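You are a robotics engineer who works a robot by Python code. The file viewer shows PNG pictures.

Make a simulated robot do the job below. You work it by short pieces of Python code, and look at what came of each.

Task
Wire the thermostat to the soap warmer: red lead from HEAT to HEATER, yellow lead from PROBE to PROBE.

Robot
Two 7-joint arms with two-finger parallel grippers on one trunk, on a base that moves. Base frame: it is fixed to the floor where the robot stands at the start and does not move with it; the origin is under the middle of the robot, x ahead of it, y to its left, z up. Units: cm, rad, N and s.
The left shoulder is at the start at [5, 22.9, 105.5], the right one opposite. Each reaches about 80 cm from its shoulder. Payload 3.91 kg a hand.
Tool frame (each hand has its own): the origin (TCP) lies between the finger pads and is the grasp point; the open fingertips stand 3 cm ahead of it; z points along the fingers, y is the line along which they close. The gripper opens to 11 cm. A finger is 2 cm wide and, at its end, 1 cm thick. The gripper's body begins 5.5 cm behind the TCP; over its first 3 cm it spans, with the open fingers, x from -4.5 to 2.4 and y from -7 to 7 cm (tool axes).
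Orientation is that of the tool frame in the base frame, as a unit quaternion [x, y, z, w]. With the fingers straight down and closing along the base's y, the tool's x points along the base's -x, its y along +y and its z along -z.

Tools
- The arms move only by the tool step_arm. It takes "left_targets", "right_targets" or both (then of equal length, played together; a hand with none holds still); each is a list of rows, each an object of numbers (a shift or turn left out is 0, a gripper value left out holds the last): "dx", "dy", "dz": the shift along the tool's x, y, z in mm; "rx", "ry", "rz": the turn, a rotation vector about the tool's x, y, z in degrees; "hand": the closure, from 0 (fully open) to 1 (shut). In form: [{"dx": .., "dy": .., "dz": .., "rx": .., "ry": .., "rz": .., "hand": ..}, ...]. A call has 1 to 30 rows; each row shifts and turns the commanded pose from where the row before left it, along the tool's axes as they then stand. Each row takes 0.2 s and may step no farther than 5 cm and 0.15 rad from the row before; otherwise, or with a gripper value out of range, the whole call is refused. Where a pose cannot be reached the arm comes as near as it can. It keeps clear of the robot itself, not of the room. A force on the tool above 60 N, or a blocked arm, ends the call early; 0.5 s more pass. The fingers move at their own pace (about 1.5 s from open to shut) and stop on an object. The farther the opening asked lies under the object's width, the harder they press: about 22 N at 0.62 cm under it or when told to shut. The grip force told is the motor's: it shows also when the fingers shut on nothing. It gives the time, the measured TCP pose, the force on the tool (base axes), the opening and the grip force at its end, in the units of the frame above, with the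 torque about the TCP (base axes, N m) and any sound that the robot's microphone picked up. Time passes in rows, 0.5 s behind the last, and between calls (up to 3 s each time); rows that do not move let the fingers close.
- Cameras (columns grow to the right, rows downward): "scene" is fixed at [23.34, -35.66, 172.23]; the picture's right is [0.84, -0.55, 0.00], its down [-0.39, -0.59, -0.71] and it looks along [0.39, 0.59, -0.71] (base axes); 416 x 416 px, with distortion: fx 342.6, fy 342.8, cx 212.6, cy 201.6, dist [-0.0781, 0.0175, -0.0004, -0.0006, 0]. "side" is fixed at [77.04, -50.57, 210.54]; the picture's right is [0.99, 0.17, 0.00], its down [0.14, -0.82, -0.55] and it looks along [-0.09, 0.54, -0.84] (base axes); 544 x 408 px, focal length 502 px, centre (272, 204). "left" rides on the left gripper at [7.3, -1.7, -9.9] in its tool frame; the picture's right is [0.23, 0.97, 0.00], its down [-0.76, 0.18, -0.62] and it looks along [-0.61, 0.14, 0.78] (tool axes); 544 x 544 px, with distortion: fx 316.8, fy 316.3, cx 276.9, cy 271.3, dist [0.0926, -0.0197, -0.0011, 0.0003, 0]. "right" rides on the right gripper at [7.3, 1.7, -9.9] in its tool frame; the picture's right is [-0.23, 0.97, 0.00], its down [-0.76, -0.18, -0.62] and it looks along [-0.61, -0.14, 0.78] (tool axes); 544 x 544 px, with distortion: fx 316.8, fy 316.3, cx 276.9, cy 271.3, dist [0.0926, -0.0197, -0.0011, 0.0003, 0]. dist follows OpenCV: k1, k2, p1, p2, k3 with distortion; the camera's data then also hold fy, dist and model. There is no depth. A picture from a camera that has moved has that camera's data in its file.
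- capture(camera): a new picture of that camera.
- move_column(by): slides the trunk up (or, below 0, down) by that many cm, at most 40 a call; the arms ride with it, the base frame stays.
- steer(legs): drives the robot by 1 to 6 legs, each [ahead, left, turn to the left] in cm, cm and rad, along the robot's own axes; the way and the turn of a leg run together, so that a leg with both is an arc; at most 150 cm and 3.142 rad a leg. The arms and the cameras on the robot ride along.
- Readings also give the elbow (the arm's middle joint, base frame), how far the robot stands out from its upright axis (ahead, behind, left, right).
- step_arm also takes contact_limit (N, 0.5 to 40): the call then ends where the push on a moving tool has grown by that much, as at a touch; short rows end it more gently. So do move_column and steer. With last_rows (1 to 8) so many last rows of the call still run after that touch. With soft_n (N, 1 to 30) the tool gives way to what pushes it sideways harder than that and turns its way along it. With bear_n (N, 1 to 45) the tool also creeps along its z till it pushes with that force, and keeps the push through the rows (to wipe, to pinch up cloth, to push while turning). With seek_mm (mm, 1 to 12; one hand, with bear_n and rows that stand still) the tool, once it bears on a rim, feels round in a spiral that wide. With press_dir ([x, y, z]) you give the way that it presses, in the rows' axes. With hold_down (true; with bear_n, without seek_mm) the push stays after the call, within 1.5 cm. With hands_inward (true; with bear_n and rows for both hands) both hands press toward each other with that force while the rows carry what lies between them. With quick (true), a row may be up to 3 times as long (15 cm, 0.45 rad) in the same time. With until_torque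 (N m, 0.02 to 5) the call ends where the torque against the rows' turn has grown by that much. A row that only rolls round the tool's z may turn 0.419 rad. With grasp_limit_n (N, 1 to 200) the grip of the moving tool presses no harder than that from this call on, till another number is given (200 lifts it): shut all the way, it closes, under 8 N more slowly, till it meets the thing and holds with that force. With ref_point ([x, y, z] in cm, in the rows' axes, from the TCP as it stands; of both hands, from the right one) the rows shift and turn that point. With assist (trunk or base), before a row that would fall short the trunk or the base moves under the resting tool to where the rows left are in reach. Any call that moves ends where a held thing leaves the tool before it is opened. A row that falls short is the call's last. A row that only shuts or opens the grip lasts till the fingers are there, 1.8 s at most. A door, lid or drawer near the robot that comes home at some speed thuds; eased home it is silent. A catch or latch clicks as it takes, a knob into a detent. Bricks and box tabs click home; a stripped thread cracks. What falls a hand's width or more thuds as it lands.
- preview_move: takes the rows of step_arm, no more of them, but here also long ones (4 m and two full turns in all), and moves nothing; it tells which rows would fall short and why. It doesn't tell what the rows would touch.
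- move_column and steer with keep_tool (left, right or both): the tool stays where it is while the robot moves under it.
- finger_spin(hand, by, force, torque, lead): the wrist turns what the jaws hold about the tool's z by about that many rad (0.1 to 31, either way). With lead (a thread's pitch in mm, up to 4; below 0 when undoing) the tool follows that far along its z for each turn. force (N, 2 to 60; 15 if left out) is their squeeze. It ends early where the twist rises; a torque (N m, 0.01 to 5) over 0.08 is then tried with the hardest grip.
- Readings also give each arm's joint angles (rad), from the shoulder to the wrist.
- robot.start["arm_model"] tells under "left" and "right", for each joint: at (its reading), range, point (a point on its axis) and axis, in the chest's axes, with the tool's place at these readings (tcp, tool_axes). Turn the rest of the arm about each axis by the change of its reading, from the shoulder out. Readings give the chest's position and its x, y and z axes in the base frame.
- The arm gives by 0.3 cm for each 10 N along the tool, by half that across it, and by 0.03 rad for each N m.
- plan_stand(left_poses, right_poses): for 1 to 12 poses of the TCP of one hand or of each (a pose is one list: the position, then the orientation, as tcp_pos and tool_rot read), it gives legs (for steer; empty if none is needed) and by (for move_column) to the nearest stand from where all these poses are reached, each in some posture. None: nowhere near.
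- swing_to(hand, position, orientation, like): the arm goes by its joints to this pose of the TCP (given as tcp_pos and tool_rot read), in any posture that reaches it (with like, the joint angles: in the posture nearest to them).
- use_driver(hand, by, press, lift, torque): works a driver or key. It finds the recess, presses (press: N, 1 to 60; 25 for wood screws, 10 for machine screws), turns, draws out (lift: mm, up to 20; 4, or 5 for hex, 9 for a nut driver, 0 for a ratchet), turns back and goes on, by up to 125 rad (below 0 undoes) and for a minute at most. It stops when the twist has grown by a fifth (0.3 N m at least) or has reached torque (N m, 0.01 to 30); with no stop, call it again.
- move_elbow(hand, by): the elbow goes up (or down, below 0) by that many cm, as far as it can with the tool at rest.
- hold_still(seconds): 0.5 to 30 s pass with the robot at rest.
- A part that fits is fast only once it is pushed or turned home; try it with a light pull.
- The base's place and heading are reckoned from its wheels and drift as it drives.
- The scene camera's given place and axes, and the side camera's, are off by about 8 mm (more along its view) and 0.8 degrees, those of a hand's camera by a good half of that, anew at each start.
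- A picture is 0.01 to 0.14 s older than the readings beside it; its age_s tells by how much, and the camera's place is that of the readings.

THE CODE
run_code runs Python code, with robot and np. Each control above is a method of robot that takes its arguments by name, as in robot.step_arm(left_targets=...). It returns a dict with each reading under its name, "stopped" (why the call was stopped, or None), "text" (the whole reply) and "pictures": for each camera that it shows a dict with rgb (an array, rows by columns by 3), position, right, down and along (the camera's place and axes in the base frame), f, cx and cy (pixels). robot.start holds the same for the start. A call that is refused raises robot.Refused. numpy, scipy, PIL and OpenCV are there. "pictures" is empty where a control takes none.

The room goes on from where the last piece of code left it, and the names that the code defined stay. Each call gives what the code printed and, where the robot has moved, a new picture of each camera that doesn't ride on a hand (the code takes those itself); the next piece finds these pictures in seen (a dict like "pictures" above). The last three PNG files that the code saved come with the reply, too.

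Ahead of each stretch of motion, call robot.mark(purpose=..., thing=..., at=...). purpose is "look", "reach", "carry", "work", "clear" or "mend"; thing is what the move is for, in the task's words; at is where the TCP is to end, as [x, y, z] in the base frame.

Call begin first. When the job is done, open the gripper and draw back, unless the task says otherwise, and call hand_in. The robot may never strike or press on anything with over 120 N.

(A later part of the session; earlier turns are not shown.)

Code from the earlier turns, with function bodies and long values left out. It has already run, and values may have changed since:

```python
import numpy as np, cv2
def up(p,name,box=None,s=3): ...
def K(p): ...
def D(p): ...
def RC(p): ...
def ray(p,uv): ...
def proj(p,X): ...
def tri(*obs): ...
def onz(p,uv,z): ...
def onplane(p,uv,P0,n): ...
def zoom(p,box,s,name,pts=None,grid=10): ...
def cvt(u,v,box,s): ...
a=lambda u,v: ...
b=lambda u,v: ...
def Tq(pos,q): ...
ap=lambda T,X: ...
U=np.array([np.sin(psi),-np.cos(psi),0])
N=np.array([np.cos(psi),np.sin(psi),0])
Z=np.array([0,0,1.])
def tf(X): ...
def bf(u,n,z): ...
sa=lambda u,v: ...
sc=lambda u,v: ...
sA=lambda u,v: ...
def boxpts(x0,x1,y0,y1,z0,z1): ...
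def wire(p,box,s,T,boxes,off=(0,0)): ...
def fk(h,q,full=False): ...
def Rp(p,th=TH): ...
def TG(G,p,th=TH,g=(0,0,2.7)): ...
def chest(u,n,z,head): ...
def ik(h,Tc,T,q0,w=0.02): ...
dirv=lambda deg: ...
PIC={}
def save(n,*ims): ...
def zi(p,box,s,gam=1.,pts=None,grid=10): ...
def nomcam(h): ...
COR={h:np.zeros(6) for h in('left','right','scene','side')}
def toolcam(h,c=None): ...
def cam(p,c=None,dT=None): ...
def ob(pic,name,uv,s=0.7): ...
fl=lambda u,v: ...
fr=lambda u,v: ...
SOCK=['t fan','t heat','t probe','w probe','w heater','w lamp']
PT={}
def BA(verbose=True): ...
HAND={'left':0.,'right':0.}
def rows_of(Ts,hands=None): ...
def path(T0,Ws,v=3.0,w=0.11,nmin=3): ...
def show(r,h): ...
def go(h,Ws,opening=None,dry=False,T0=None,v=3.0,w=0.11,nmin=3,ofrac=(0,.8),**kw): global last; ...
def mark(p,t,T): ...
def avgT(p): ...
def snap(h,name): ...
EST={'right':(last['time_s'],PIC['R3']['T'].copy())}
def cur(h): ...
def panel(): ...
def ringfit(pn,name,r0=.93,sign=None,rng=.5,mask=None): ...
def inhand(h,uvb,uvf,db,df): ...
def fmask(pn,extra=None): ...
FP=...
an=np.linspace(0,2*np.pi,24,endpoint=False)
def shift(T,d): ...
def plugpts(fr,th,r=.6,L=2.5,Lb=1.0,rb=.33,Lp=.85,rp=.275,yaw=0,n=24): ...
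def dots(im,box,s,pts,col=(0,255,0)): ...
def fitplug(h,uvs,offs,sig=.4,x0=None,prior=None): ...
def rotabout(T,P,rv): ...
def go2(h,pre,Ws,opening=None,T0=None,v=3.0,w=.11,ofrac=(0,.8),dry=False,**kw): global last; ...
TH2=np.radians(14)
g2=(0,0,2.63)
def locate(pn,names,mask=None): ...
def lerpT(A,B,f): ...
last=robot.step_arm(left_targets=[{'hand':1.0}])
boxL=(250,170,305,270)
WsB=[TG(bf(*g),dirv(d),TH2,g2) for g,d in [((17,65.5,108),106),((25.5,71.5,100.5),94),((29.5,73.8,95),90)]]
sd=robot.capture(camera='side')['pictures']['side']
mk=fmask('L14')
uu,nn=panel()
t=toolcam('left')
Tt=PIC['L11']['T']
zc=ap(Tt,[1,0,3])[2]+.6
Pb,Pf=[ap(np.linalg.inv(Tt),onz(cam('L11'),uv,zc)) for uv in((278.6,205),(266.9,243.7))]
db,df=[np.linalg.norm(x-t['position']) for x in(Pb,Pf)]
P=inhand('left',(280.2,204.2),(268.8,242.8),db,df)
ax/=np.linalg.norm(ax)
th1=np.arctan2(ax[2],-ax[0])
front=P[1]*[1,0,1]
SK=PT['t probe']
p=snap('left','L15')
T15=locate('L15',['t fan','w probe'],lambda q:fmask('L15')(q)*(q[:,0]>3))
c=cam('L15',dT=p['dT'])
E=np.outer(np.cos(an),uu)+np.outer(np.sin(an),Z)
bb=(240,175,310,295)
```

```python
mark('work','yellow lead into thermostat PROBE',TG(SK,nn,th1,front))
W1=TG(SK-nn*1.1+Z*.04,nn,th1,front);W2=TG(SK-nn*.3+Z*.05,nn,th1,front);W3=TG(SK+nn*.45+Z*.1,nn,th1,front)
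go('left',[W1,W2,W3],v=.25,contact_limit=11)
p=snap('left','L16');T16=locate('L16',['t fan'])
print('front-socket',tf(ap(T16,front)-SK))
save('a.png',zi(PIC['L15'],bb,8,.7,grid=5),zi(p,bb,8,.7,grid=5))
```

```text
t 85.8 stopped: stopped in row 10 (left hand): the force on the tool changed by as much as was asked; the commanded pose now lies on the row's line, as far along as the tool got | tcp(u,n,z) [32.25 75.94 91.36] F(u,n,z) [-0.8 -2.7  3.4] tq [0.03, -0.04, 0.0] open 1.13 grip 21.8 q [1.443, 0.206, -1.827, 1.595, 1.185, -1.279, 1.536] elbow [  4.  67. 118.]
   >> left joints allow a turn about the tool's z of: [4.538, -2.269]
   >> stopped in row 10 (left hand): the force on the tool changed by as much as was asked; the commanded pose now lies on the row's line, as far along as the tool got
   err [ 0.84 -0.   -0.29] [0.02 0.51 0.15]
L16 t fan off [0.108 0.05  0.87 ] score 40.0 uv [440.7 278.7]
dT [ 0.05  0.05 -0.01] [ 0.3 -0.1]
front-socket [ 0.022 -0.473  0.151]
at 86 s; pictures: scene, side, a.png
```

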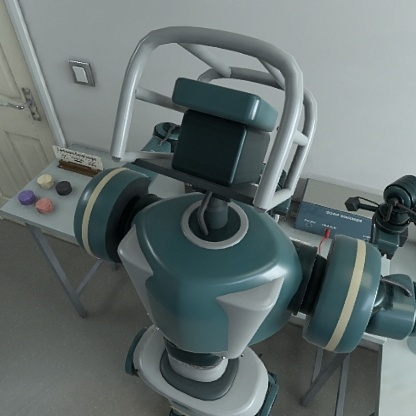

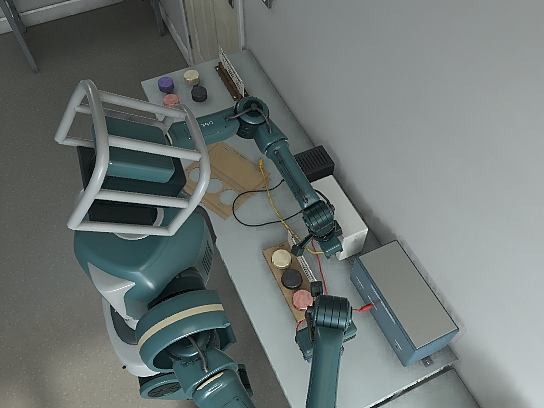

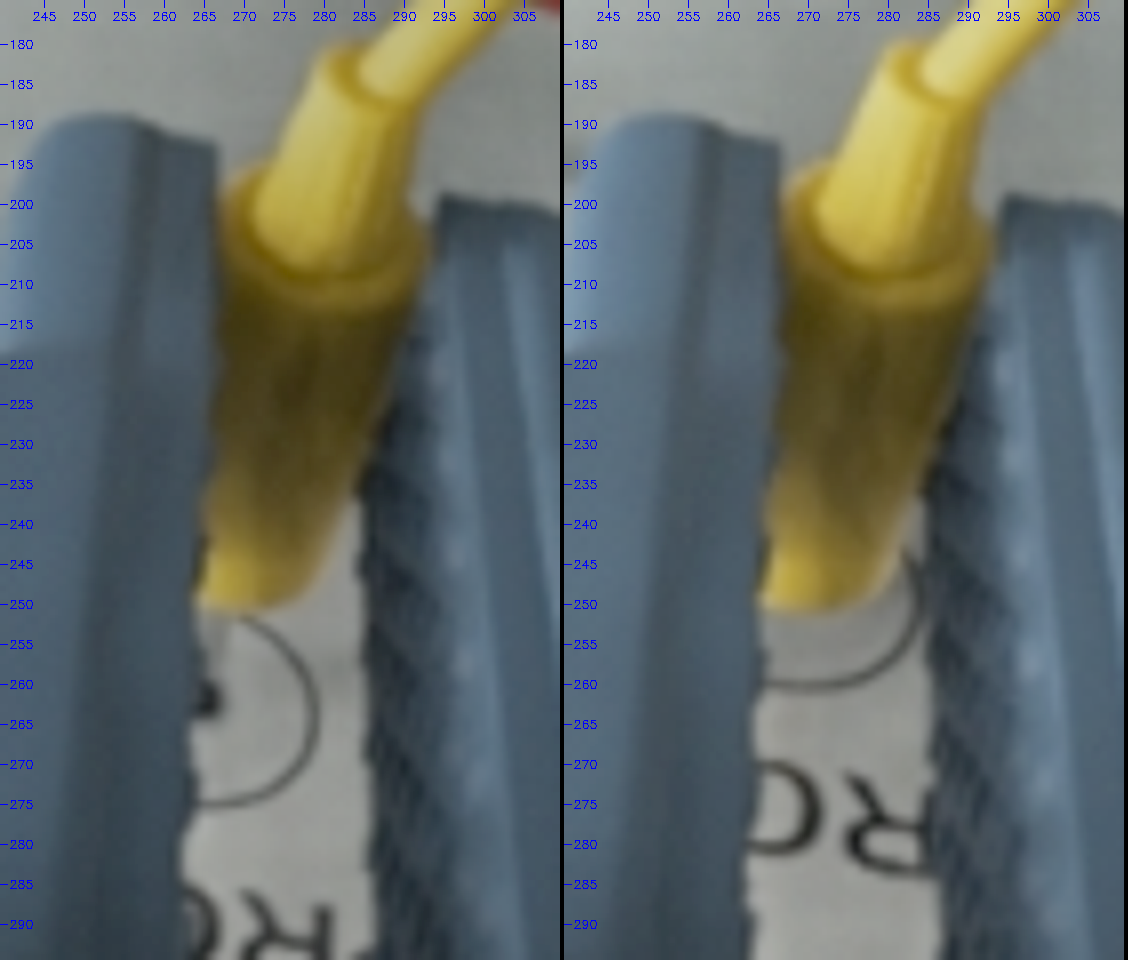

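```python
go('left',[shift(T16,nn*.2+Z*.07),shift(T16,nn*.92+Z*.1)],v=.2,contact_limit=17)
p=snap('left','L17');T17=locate('L17',['t fan'])
print('front-socket',tf(ap(T17,front)-SK))
save('a.png',zi(PIC['L16'],bb,8,.7,grid=5),zi(p,bb,8,.7,grid=5))
```

```text
t 87.5 stopped: None | tcp(u,n,z) [32.24 76.34 91.28] F(u,n,z) [-1.8 -9.8  1.4] tq [-0.15, 0.17, 0.03] open 1.13 grip 22.0 q [1.442, 0.201, -1.824, 1.573, 1.194, -1.279, 1.513] elbow [  4.  66. 118.]
   >> left joints allow a turn about the tool's z of: [4.538, -2.269]
   >> heard: snap
   err [0.52 0.02 0.05] [-0.25  0.16  0.09]
L17 t fan off [-0.114 -0.078  0.878] score 39.9 uv [445.5 273.6]
dT [-0.06 -0.05  0.  ] [-0.2  0.2]
front-socket [-0.002 -0.063  0.133]
at 88 s; pictures: scene, side, a.png
```

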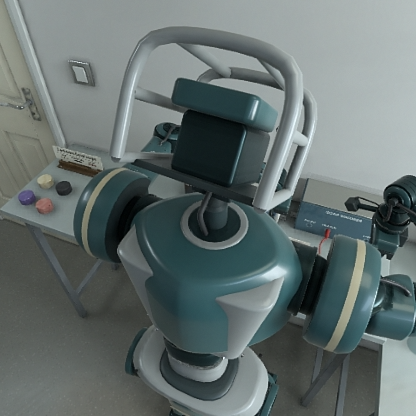

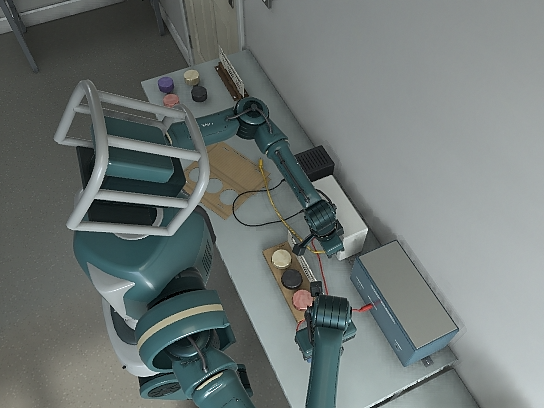

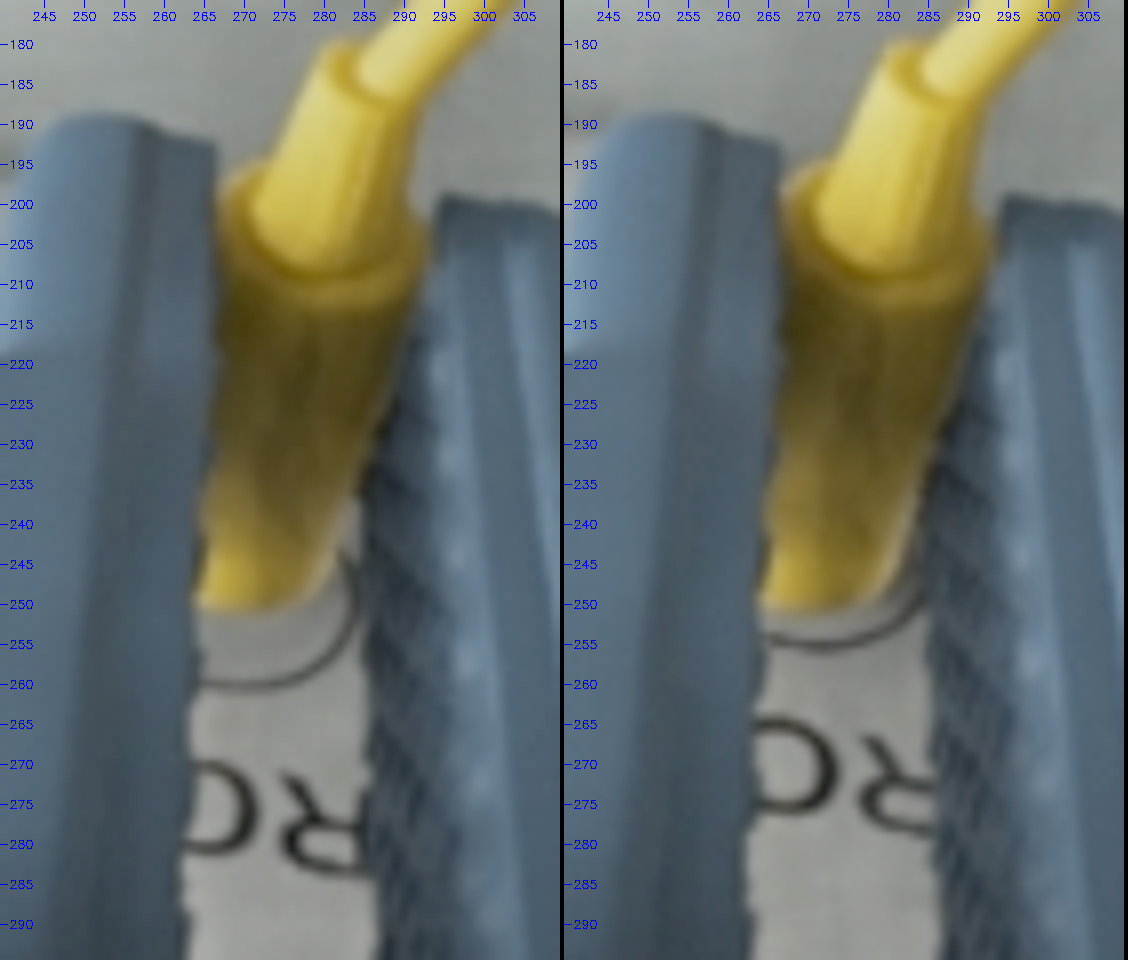

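```python
mark('work','yellow lead in thermostat PROBE, light pull',shift(T17,-nn*.1))
go('left',[shift(T17,-nn*.72-Z*.04)],v=.3)
p=snap('left','L18');T18=locate('L18',['t fan']);d_=tf(ap(T18,front)-SK);print('front-socket',d_)
assert d_[1]>-.2
Wup=shift(T18,Z*7-nn*1.1)
mark('clear','yellow lead in thermostat PROBE',Wup)
go2('left',[{'hand':1-2.8/11}],[Wup],v=2.5)
p=snap('left','L19');sd=robot.capture(camera='side')['pictures']['side']
save('a.png',zi(p,(0,0,544,330),2.4,grid=20));save('b.png',zi(sd,(235,145,315,255),9,.8,grid=5))
```

```text
t 88.6 stopped: None | tcp(u,n,z) [32.23 76.31 91.24] F(u,n,z) [ 1.5  2.3 -0.6] tq [-0.03, -0.08, -0.05] open 1.13 grip 22.3 q [1.442, 0.206, -1.826, 1.59, 1.175, -1.278, 1.531] elbow [  4.  66. 118.]
   >> left joints allow a turn about the tool's z of: [4.538, -2.269]
   err [-0.66  0.02  0.22] [ 0.09 -0.65  0.13]
L18 t fan off [-0.026  0.008  0.873] score 35.6 uv [445.7 274.1]
dT [-0.   -0.02  0.01] [-0.1 -0. ]
front-socket [-0.012 -0.062  0.101]
t 90.7 stopped: None | tcp(u,n,z) [32.29 74.97 98.46] F(u,n,z) [-0.8 -0.1  0.3] tq [-0.01, 0.05, 0.01] open 2.83 grip 0.0 q [1.573, 0.237, -1.745, 1.709, 1.293, -1.393, 1.557] elbow [  3.  67. 122.]
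   >> left joints allow a turn about the tool's z of: [4.538, -1.92]
   err [ 0.19 -0.06 -0.23] [-0.01 -0.    0.06]
at 91 s; pictures: scene, side, a.png, b.png
```

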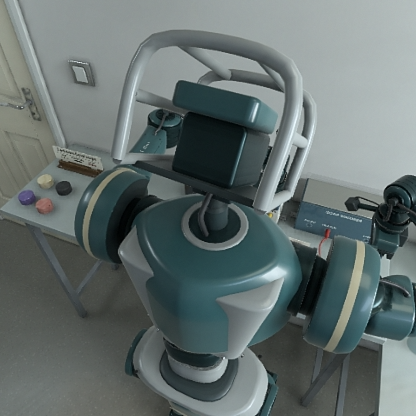

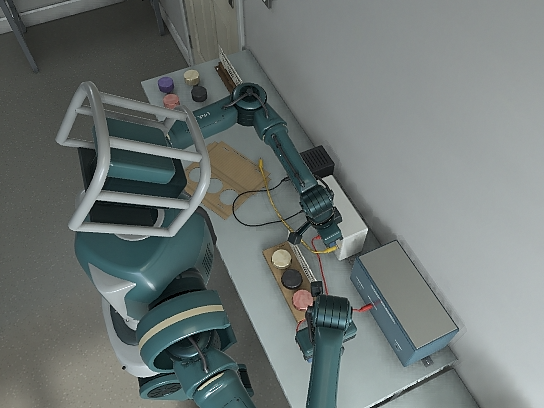

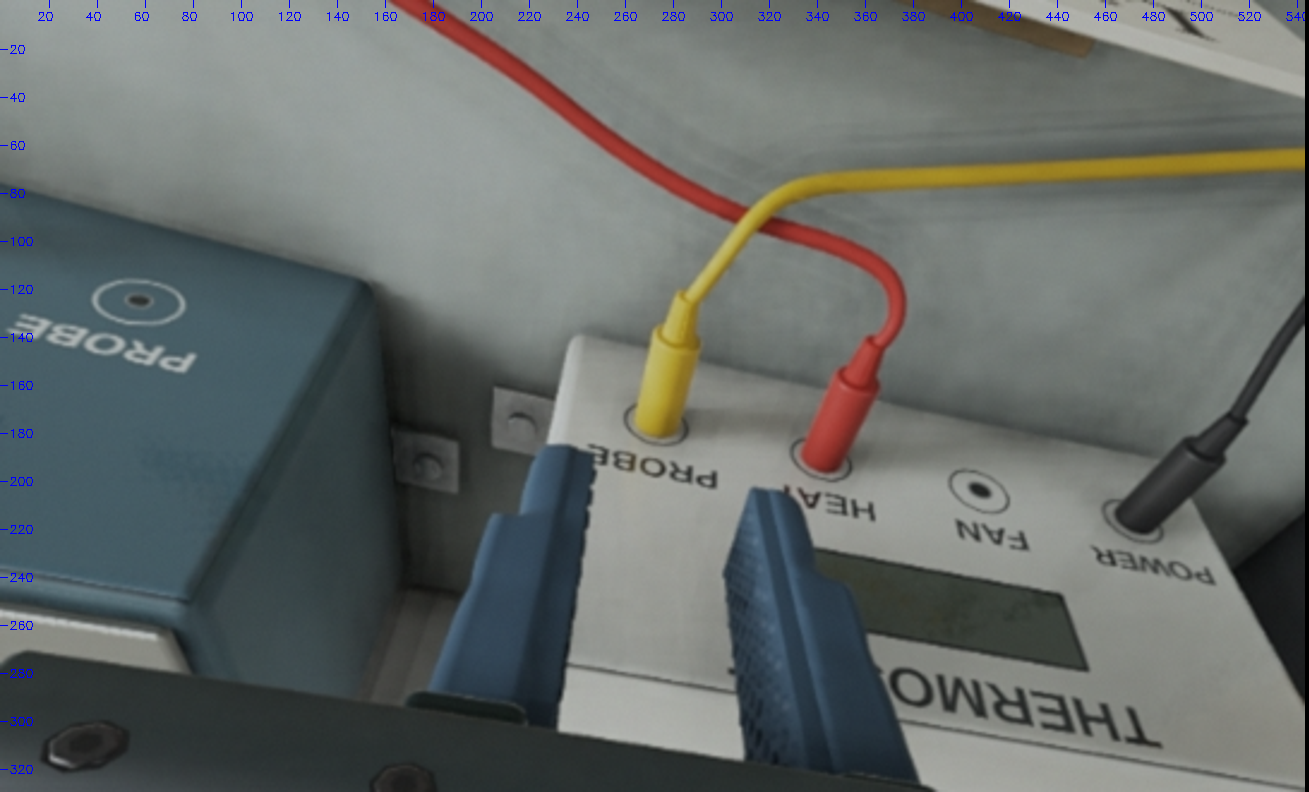

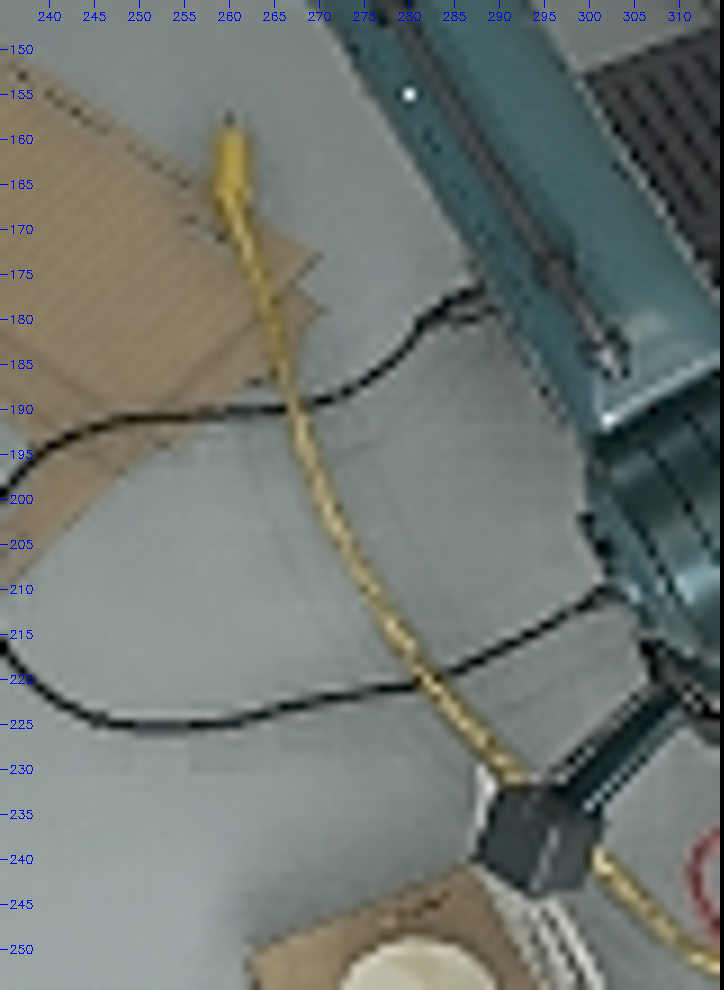

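```python
c=cam(dict(sd,h='side'));c0=cam('D0')
off=onz(cam('L10'),(272.1,196.8),85.6)-onz(c0,(263.4,112.8),85.6);print('side offset',tf(off))
B_=onz(c,(260,165.5),85.7);F_=onz(c,(260,159),85.6);print(tf(B_),tf(F_))
py=F_-B_;py[2]=0;py/=np.linalg.norm(py);print(np.degrees(np.arctan2(py@N,py@U)))
Gy=F_-py*1.55
Ws=[TG(bf(14,72,99),dirv(118),TH2,g2),TG(bf(-1,72,94.5),dirv(146),TH2,g2),TG(Gy+Z*3.8-py*.3,py,TH2,g2)]
mark('reach','yellow lead, second plug',TG(Gy,py,TH2,g2))
go('left',Ws,3.2,v=3.2,dry=True)
go('left',Ws,3.2,v=3.2)
p=snap('left','L20')
save('a.png',zi(p,(220,110,350,250),7,.8,grid=5));save('b.png',zi(p,(0,0,544,360),2,grid=20))
```

```text
side offset [-0.242  0.02  -0.   ]
[-4.254 72.418 85.7  ] [-6.678 73.52  85.6  ]
155.55552541212856
15 rows
every row is in reach
t 94.2 stopped: None | tcp(u,n,z) [-4.43 72.26 91.91] F(u,n,z) [ 0.9 -0.4 -1.1] tq [0.0, 0.0, 0.01] open 3.2 grip 0.0 q [1.438, 1.18, -1.829, 1.951, 1.152, -1.347, 2.061] elbow [-20.  50. 120.]
   >> left joints allow a turn about the tool's z of: [5.061, -0.873]
   err [0.09 0.21 0.02] [-0.23  0.28 -0.15]
at 94 s; pictures: scene, side, a.png, b.png
```

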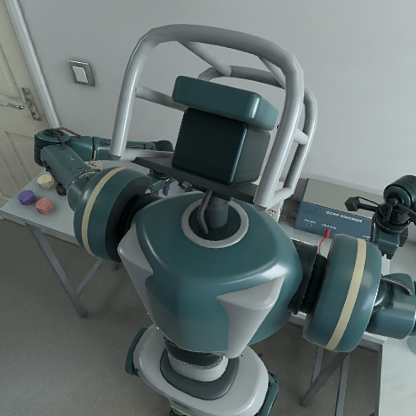

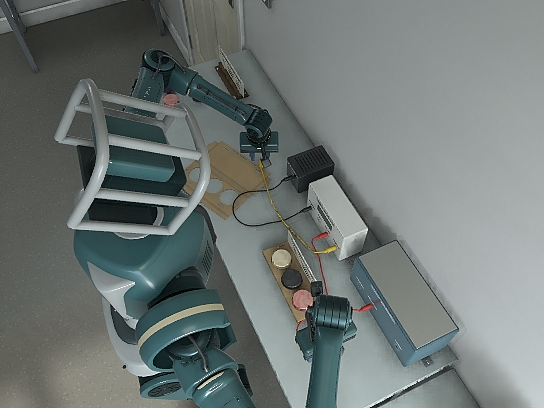

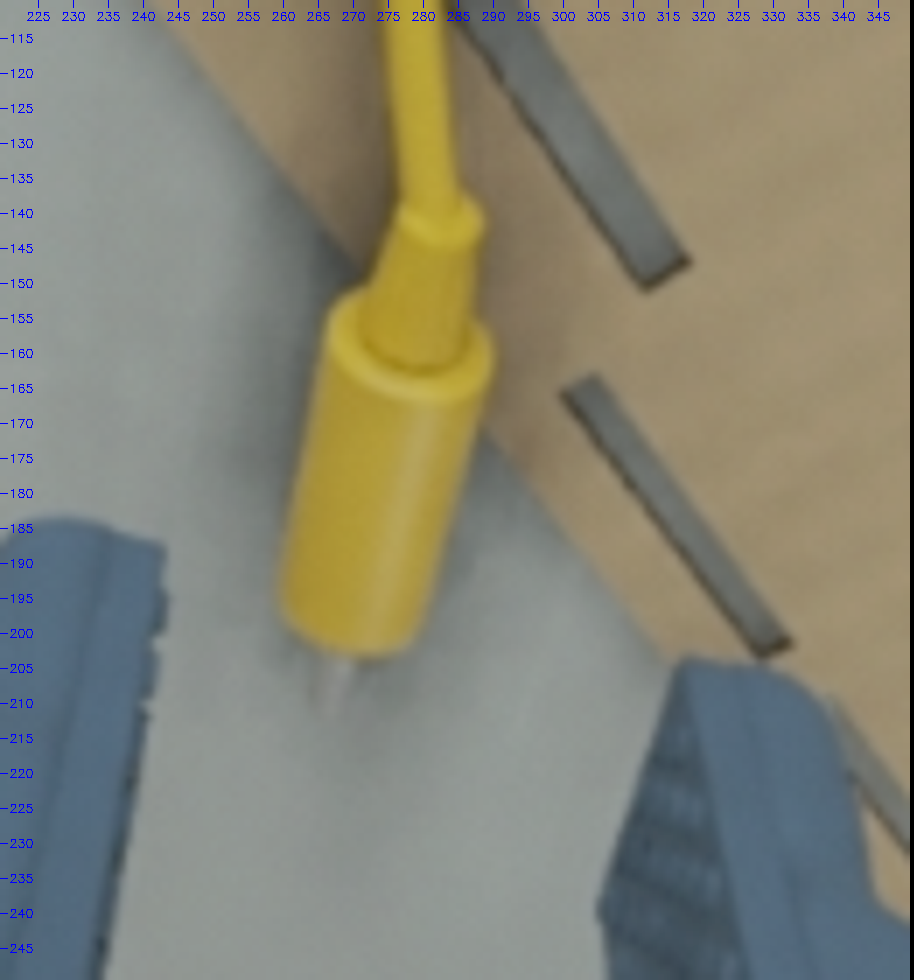

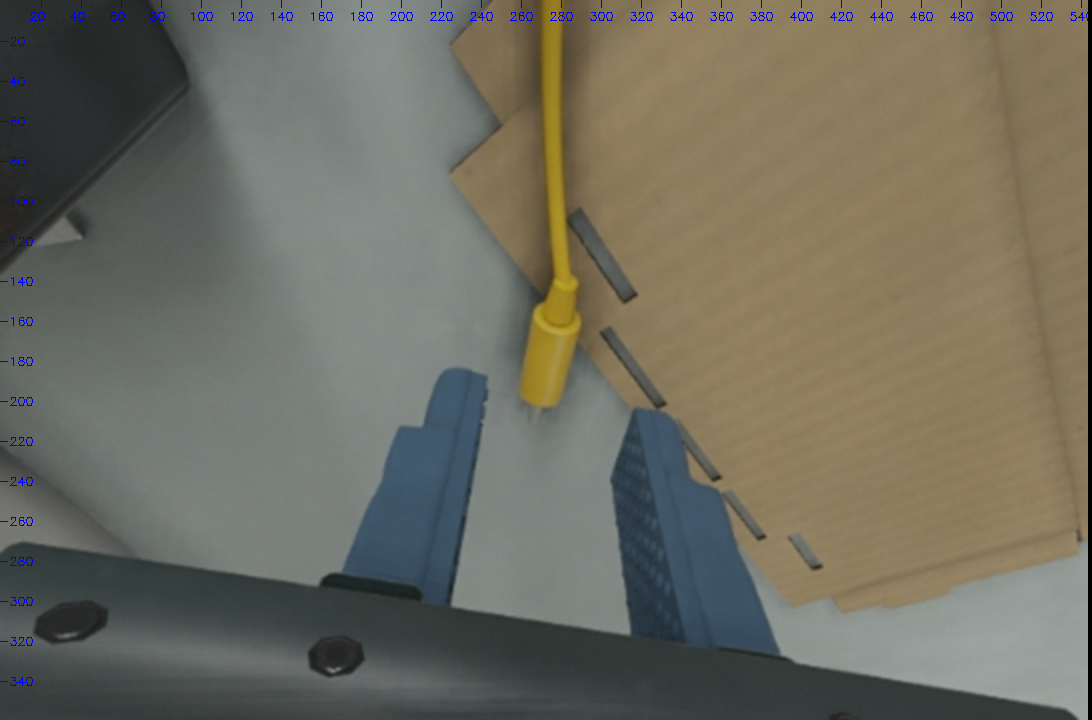

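```python
c=cam('L20');B_=onz(c,(278.4,158.3),85.72);F_=onz(c,(269.3,197),85.61);print(tf(B_),tf(F_),np.linalg.norm(F_-B_))
py=F_-B_;py[2]=0;py/=np.linalg.norm(py);print(np.degrees(np.arctan2(py@N,py@U)))
Gy=B_+py*1.05;TH3=np.radians(13)
go('left',[TG(Gy+Z*1.2,py,TH3,g2),TG(Gy-Z*.5,py,TH3,g2)],v=.5,contact_limit=2.0)
p=snap('left','L21');print('G',tf(ap(p['T'],g2)),'corner',tf(ap(p['T'],[1,0,3])))
save('a.png',zi(p,(220,160,340,280),7.5,.8,grid=5))
```

```text
[-4.317 72.404 85.72 ] [-6.674 73.408 85.61 ] 2.5645715166491234
156.91326526065913
t 96.8 stopped: stopped in row 10 (left hand): the force on the tool changed by as much as was asked; the commanded pose now lies on the row's line, as far along as the tool got | tcp(u,n,z) [-4.76 72.67 88.41] F(u,n,z) [ 0.3 -0.3  1.1] tq [0.01, 0.01, 0.03] open 3.2 grip 0.1 q [1.391, 1.14, -1.881, 1.878, 1.115, -1.251, 2.089] elbow [-20.  51. 120.]
   >> left joints allow a turn about the tool's z of: [5.236, -0.873]
   >> stopped in row 10 (left hand): the force on the tool changed by as much as was asked; the commanded pose now lies on the row's line, as far along as the tool got
   err [-0.19 -0.07 -0.6 ] [ 0.25 -0.37  0.09]
G [-5.333 72.952 85.774] corner [-4.516 72.605 85.182]
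at 97 s; pictures: scene, side, a.png
```

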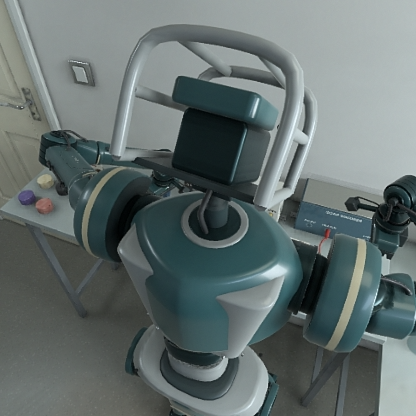

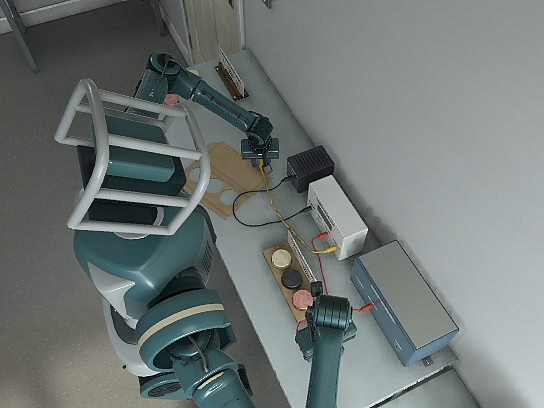

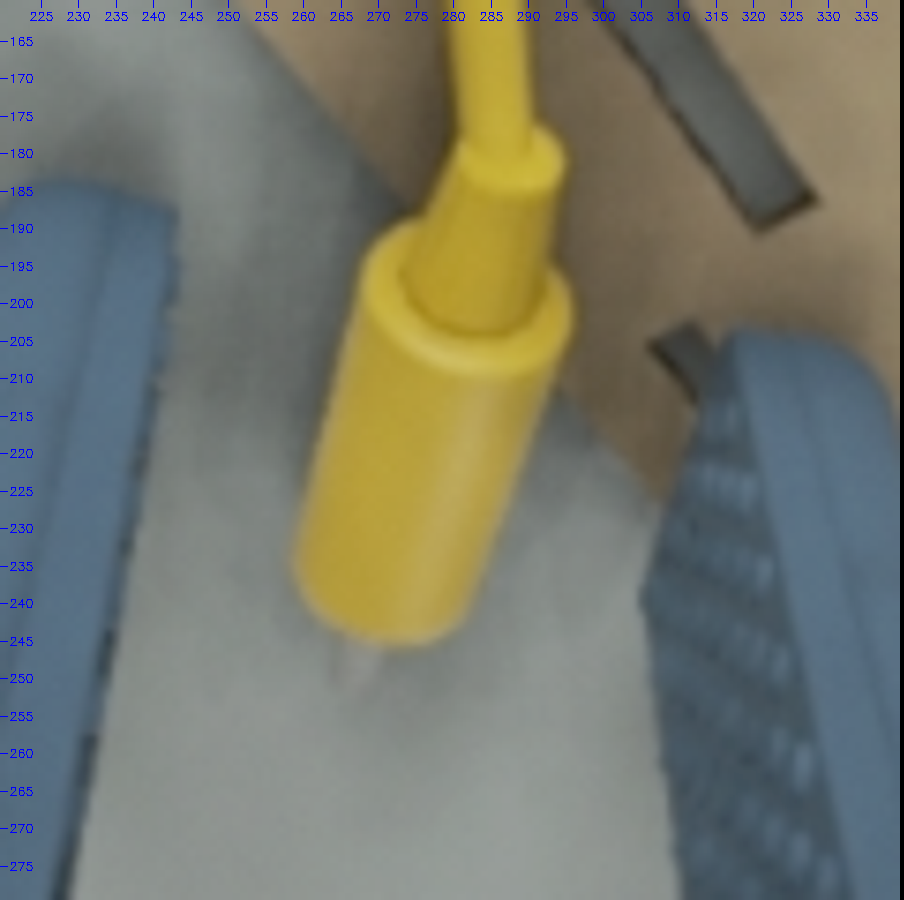

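```python
Tt=PIC['L21']['T'];zc=ap(Tt,[1,0,3])[2];t=toolcam('left')
Pb,Pf=[ap(np.linalg.inv(Tt),onz(cam('L21'),uv,z_)) for uv,z_ in(((282,199),zc+.58),((270,237.3),zc+.47))];print(Pb,Pf,np.linalg.norm(Pb-Pf))
db,df=[np.linalg.norm(x-t['position']) for x in(Pb,Pf)]
last=robot.step_arm(left_targets=[{'hand':1.0}]);HAND['left']=1.;show(last,'left')
p=snap('left','L22');boxL=(250,165,305,265)
save('a.png',zi(PIC['L21'],boxL,10,.7,grid=5),zi(p,boxL,10,.7,grid=5))
```

```text
[1.103 0.016 2.379] [-1.311  0.004  3.067] 2.5103252976933543
t 97.5 stopped: None | tcp(u,n,z) [-4.76 72.66 88.41] F(u,n,z) [-0.3 -0.6  0.9] tq [0.0, 0.03, 0.01] open 1.13 grip 22.2 q [1.389, 1.14, -1.88, 1.878, 1.115, -1.251, 2.089] elbow [-20.  51. 120.]
   >> left joints allow a turn about the tool's z of: [5.236, -0.873]
at 98 s; pictures: scene, side, a.png
```

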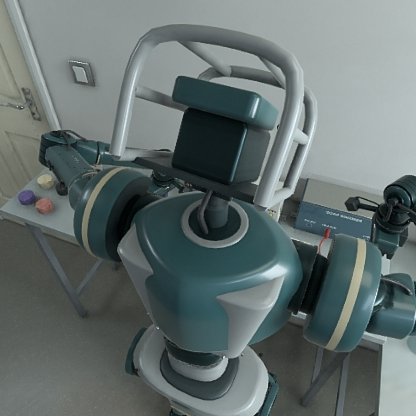

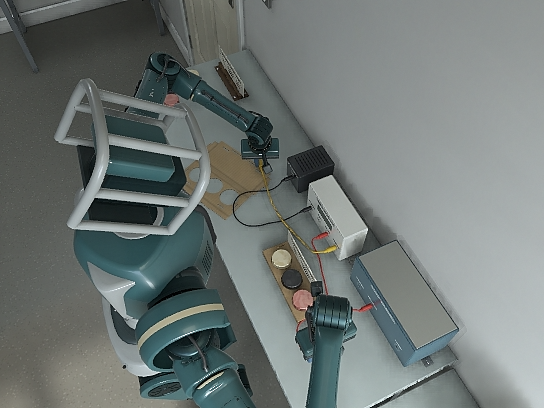

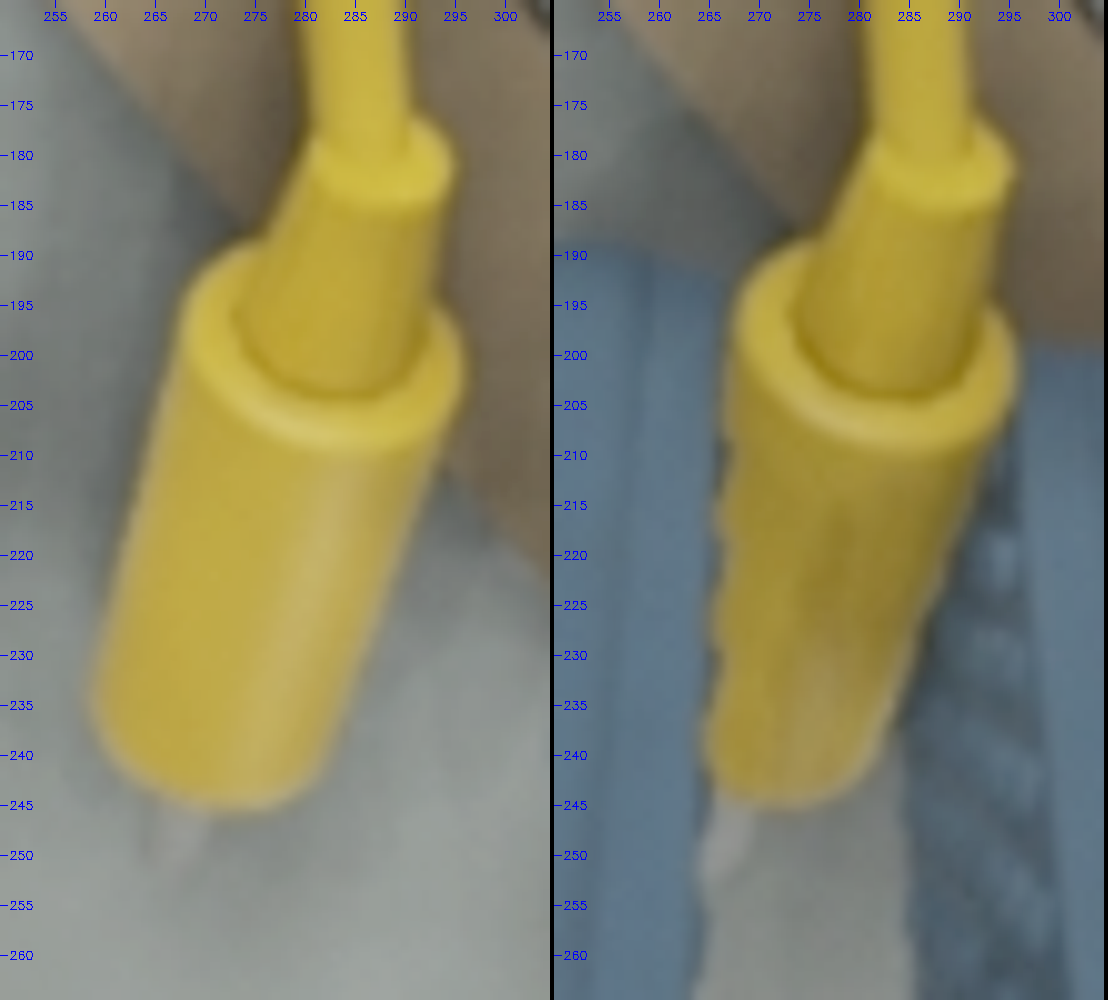

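```python
P=inhand('left',(281.8,199.3),(270.3,236.8),db,df);ax=P[1]-P[0];print(P);ax/=np.linalg.norm(ax);th1=np.arctan2(ax[2],-ax[0]);print(np.degrees(th1),ax)
front=P[1]*[1,0,1];SK=PT['w probe']
WsA=[TG(bf(*g),dirv(d),np.radians(t_),g2) for g,d,t_ in [((-2.3,72.6,91.5),152,13),((4.5,73.5,102),138,14),((16,76.5,111),116,15),((30,80,112),98,16),((41,80.5,106),91,16)]]
WsB=[TG(SK-nn*2.6+Z*11.5-uu*.3,nn,th1,front),TG(SK-nn*1.7+Z*.1,nn,th1,front)]
Ts=path(cur('left'),WsA,3.0);anch=bf(32.2,75,88.6)
print([round(np.linalg.norm(ap(T,[2.1,0,2.1])-anch),1) for T in Ts])
print(robot.preview_move(left_targets=rows_of(path(cur('left'),WsA+WsB,3.6)))['text'])
```

```text
[[ 1.09   0.01   2.374]
 [-1.288  0.014  3.081]]
16.55344455587879 [-0.959  0.001  0.285]
[np.float64(35.8), np.float64(35.4), np.float64(34.5), np.float64(33.3), np.float64(32.2), np.float64(31.3), np.float64(30.5), np.float64(29.9), np.float64(29.3), np.float64(28.8), np.float64(28.3), np.float64(27.9), np.float64(27.4), np.float64(26.9), np.float64(26.3), np.float64(25.7), np.float64(24.9), np.float64(24.1), np.float64(23.2), np.float64(22.2), np.float64(21.2), np.float64(20.3), np.float64(19.8), np.float64(19.7)]
every row is in reach
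at 98 s; pictures: scene, side
```

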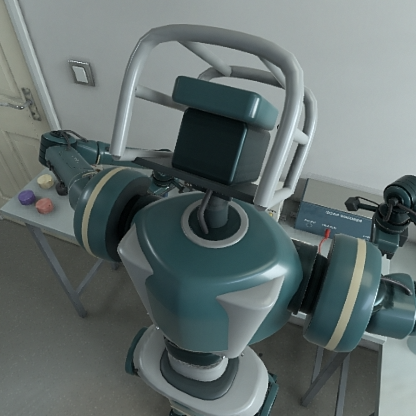

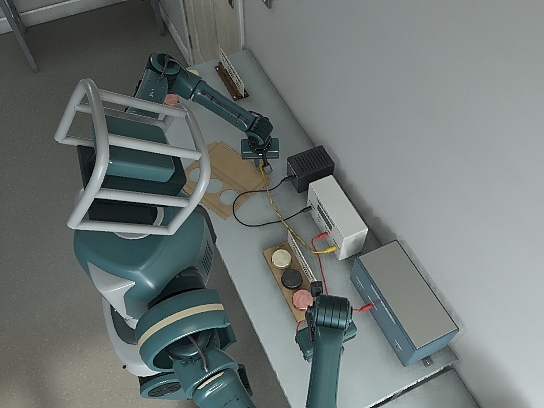

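```python
mark('carry','yellow lead to warmer PROBE',TG(SK,nn,th1,front))
go('left',WsA,v=3.0)
p=snap('left','L23');sd=robot.capture(camera='side')['pictures']['side']
save('a.png',zi(p,(0,0,544,330),2.4,grid=20));save('b.png',zi(sd,(235,170,385,330),6,.8))
```

```text
t 102.6 stopped: None | tcp(u,n,z) [ 41.05  80.01 108.56] F(u,n,z) [ 0.   0.6 -0.7] tq [0.02, 0.01, 0.0] open 1.13 grip 21.6 q [1.73, -0.065, -1.616, 1.239, 1.468, -1.513, 1.372] elbow [ 12.  66. 127.]
   >> left joints allow a turn about the tool's z of: [4.363, -1.571]
   err [-0.24 -0.04  0.03] [-0.02  0.3  -0.21]
at 103 s; pictures: scene, side, a.png, b.png
```

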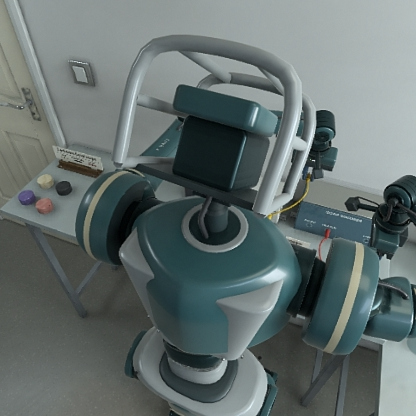

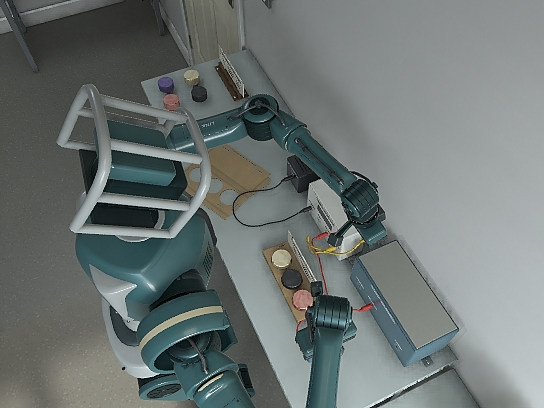

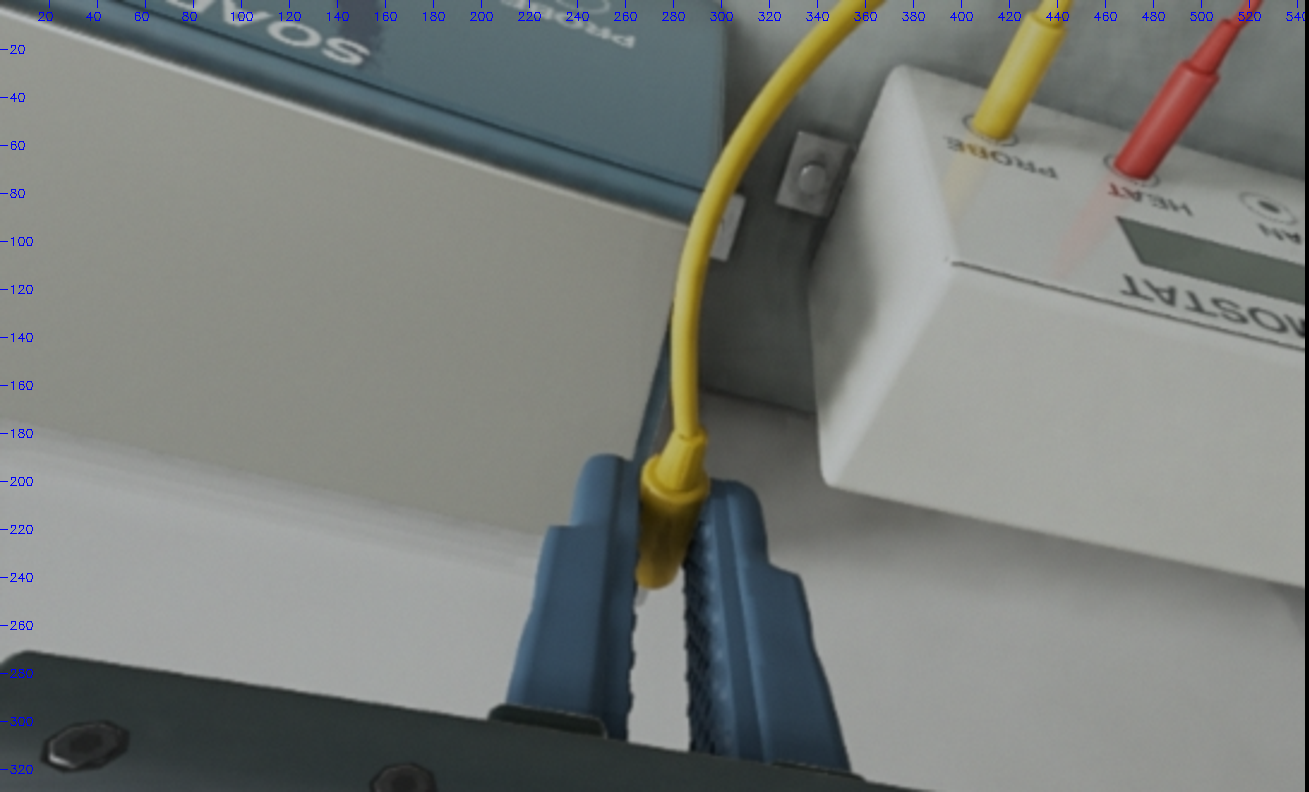

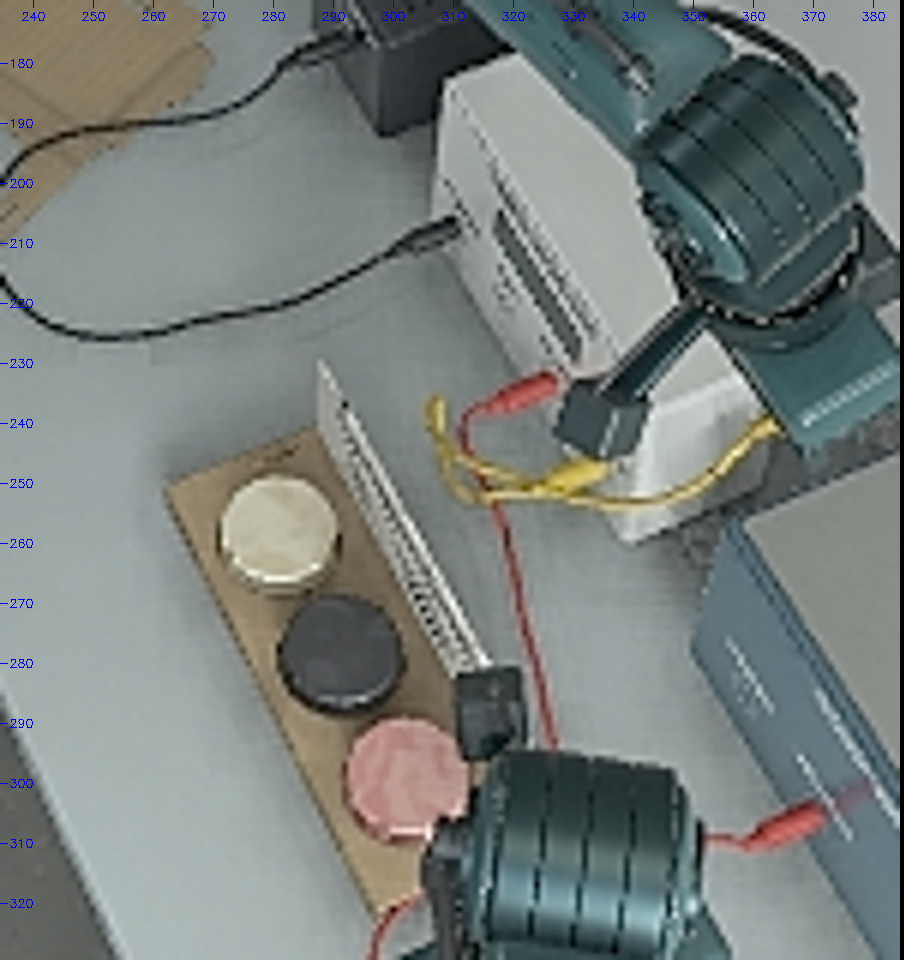

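```python
Ts=path(cur('left'),WsB,2.0);print(np.array([tf(ap(T,front+ax*1.2)) for T in Ts]).round(1).tolist())
go('left',WsB,v=2.0)
p=snap('left','L24');sd=robot.capture(camera='side')['pictures']['side']
save('a.png',zi(p,(0,0,544,360),2.4,grid=20,pts=proj(cam(p),[PT[k] for k in SOCK[2:]])));save('b.png',zi(PIC['L22'],(240,165,310,295),8,.7,grid=5),zi(p,(240,165,310,295),8,.7,grid=5))
```

```text
[[40.9, 83.3, 105.9], [41.1, 82.9, 105.7], [41.8, 81.9, 104.9], [42.7, 80.4, 103.8], [43.5, 79.1, 102.7], [44.2, 78.1, 101.4], [44.8, 77.3, 99.9], [45.1, 76.9, 98.3], [45.3, 76.8, 96.5], [45.4, 77.0, 94.6], [45.3, 77.3, 92.6], [45.2, 77.8, 90.6], [45.1, 78.1, 89.2], [45.0, 78.3, 88.7]]
t 105.5 stopped: None | tcp(u,n,z) [45.08 75.03 91.22] F(u,n,z) [-0.1 -0.4 -0.4] tq [0.01, 0.03, 0.04] open 1.13 grip 22.0 q [1.436, -0.204, -1.845, 1.216, 1.232, -1.278, 1.567] elbow [ 16.  65. 118.]
   >> left joints allow a turn about the tool's z of: [4.538, -1.92]
   err [-0.05 -0.03  0.08] [0.25 0.21 0.23]
at 106 s; pictures: scene, side, a.png, b.png
```

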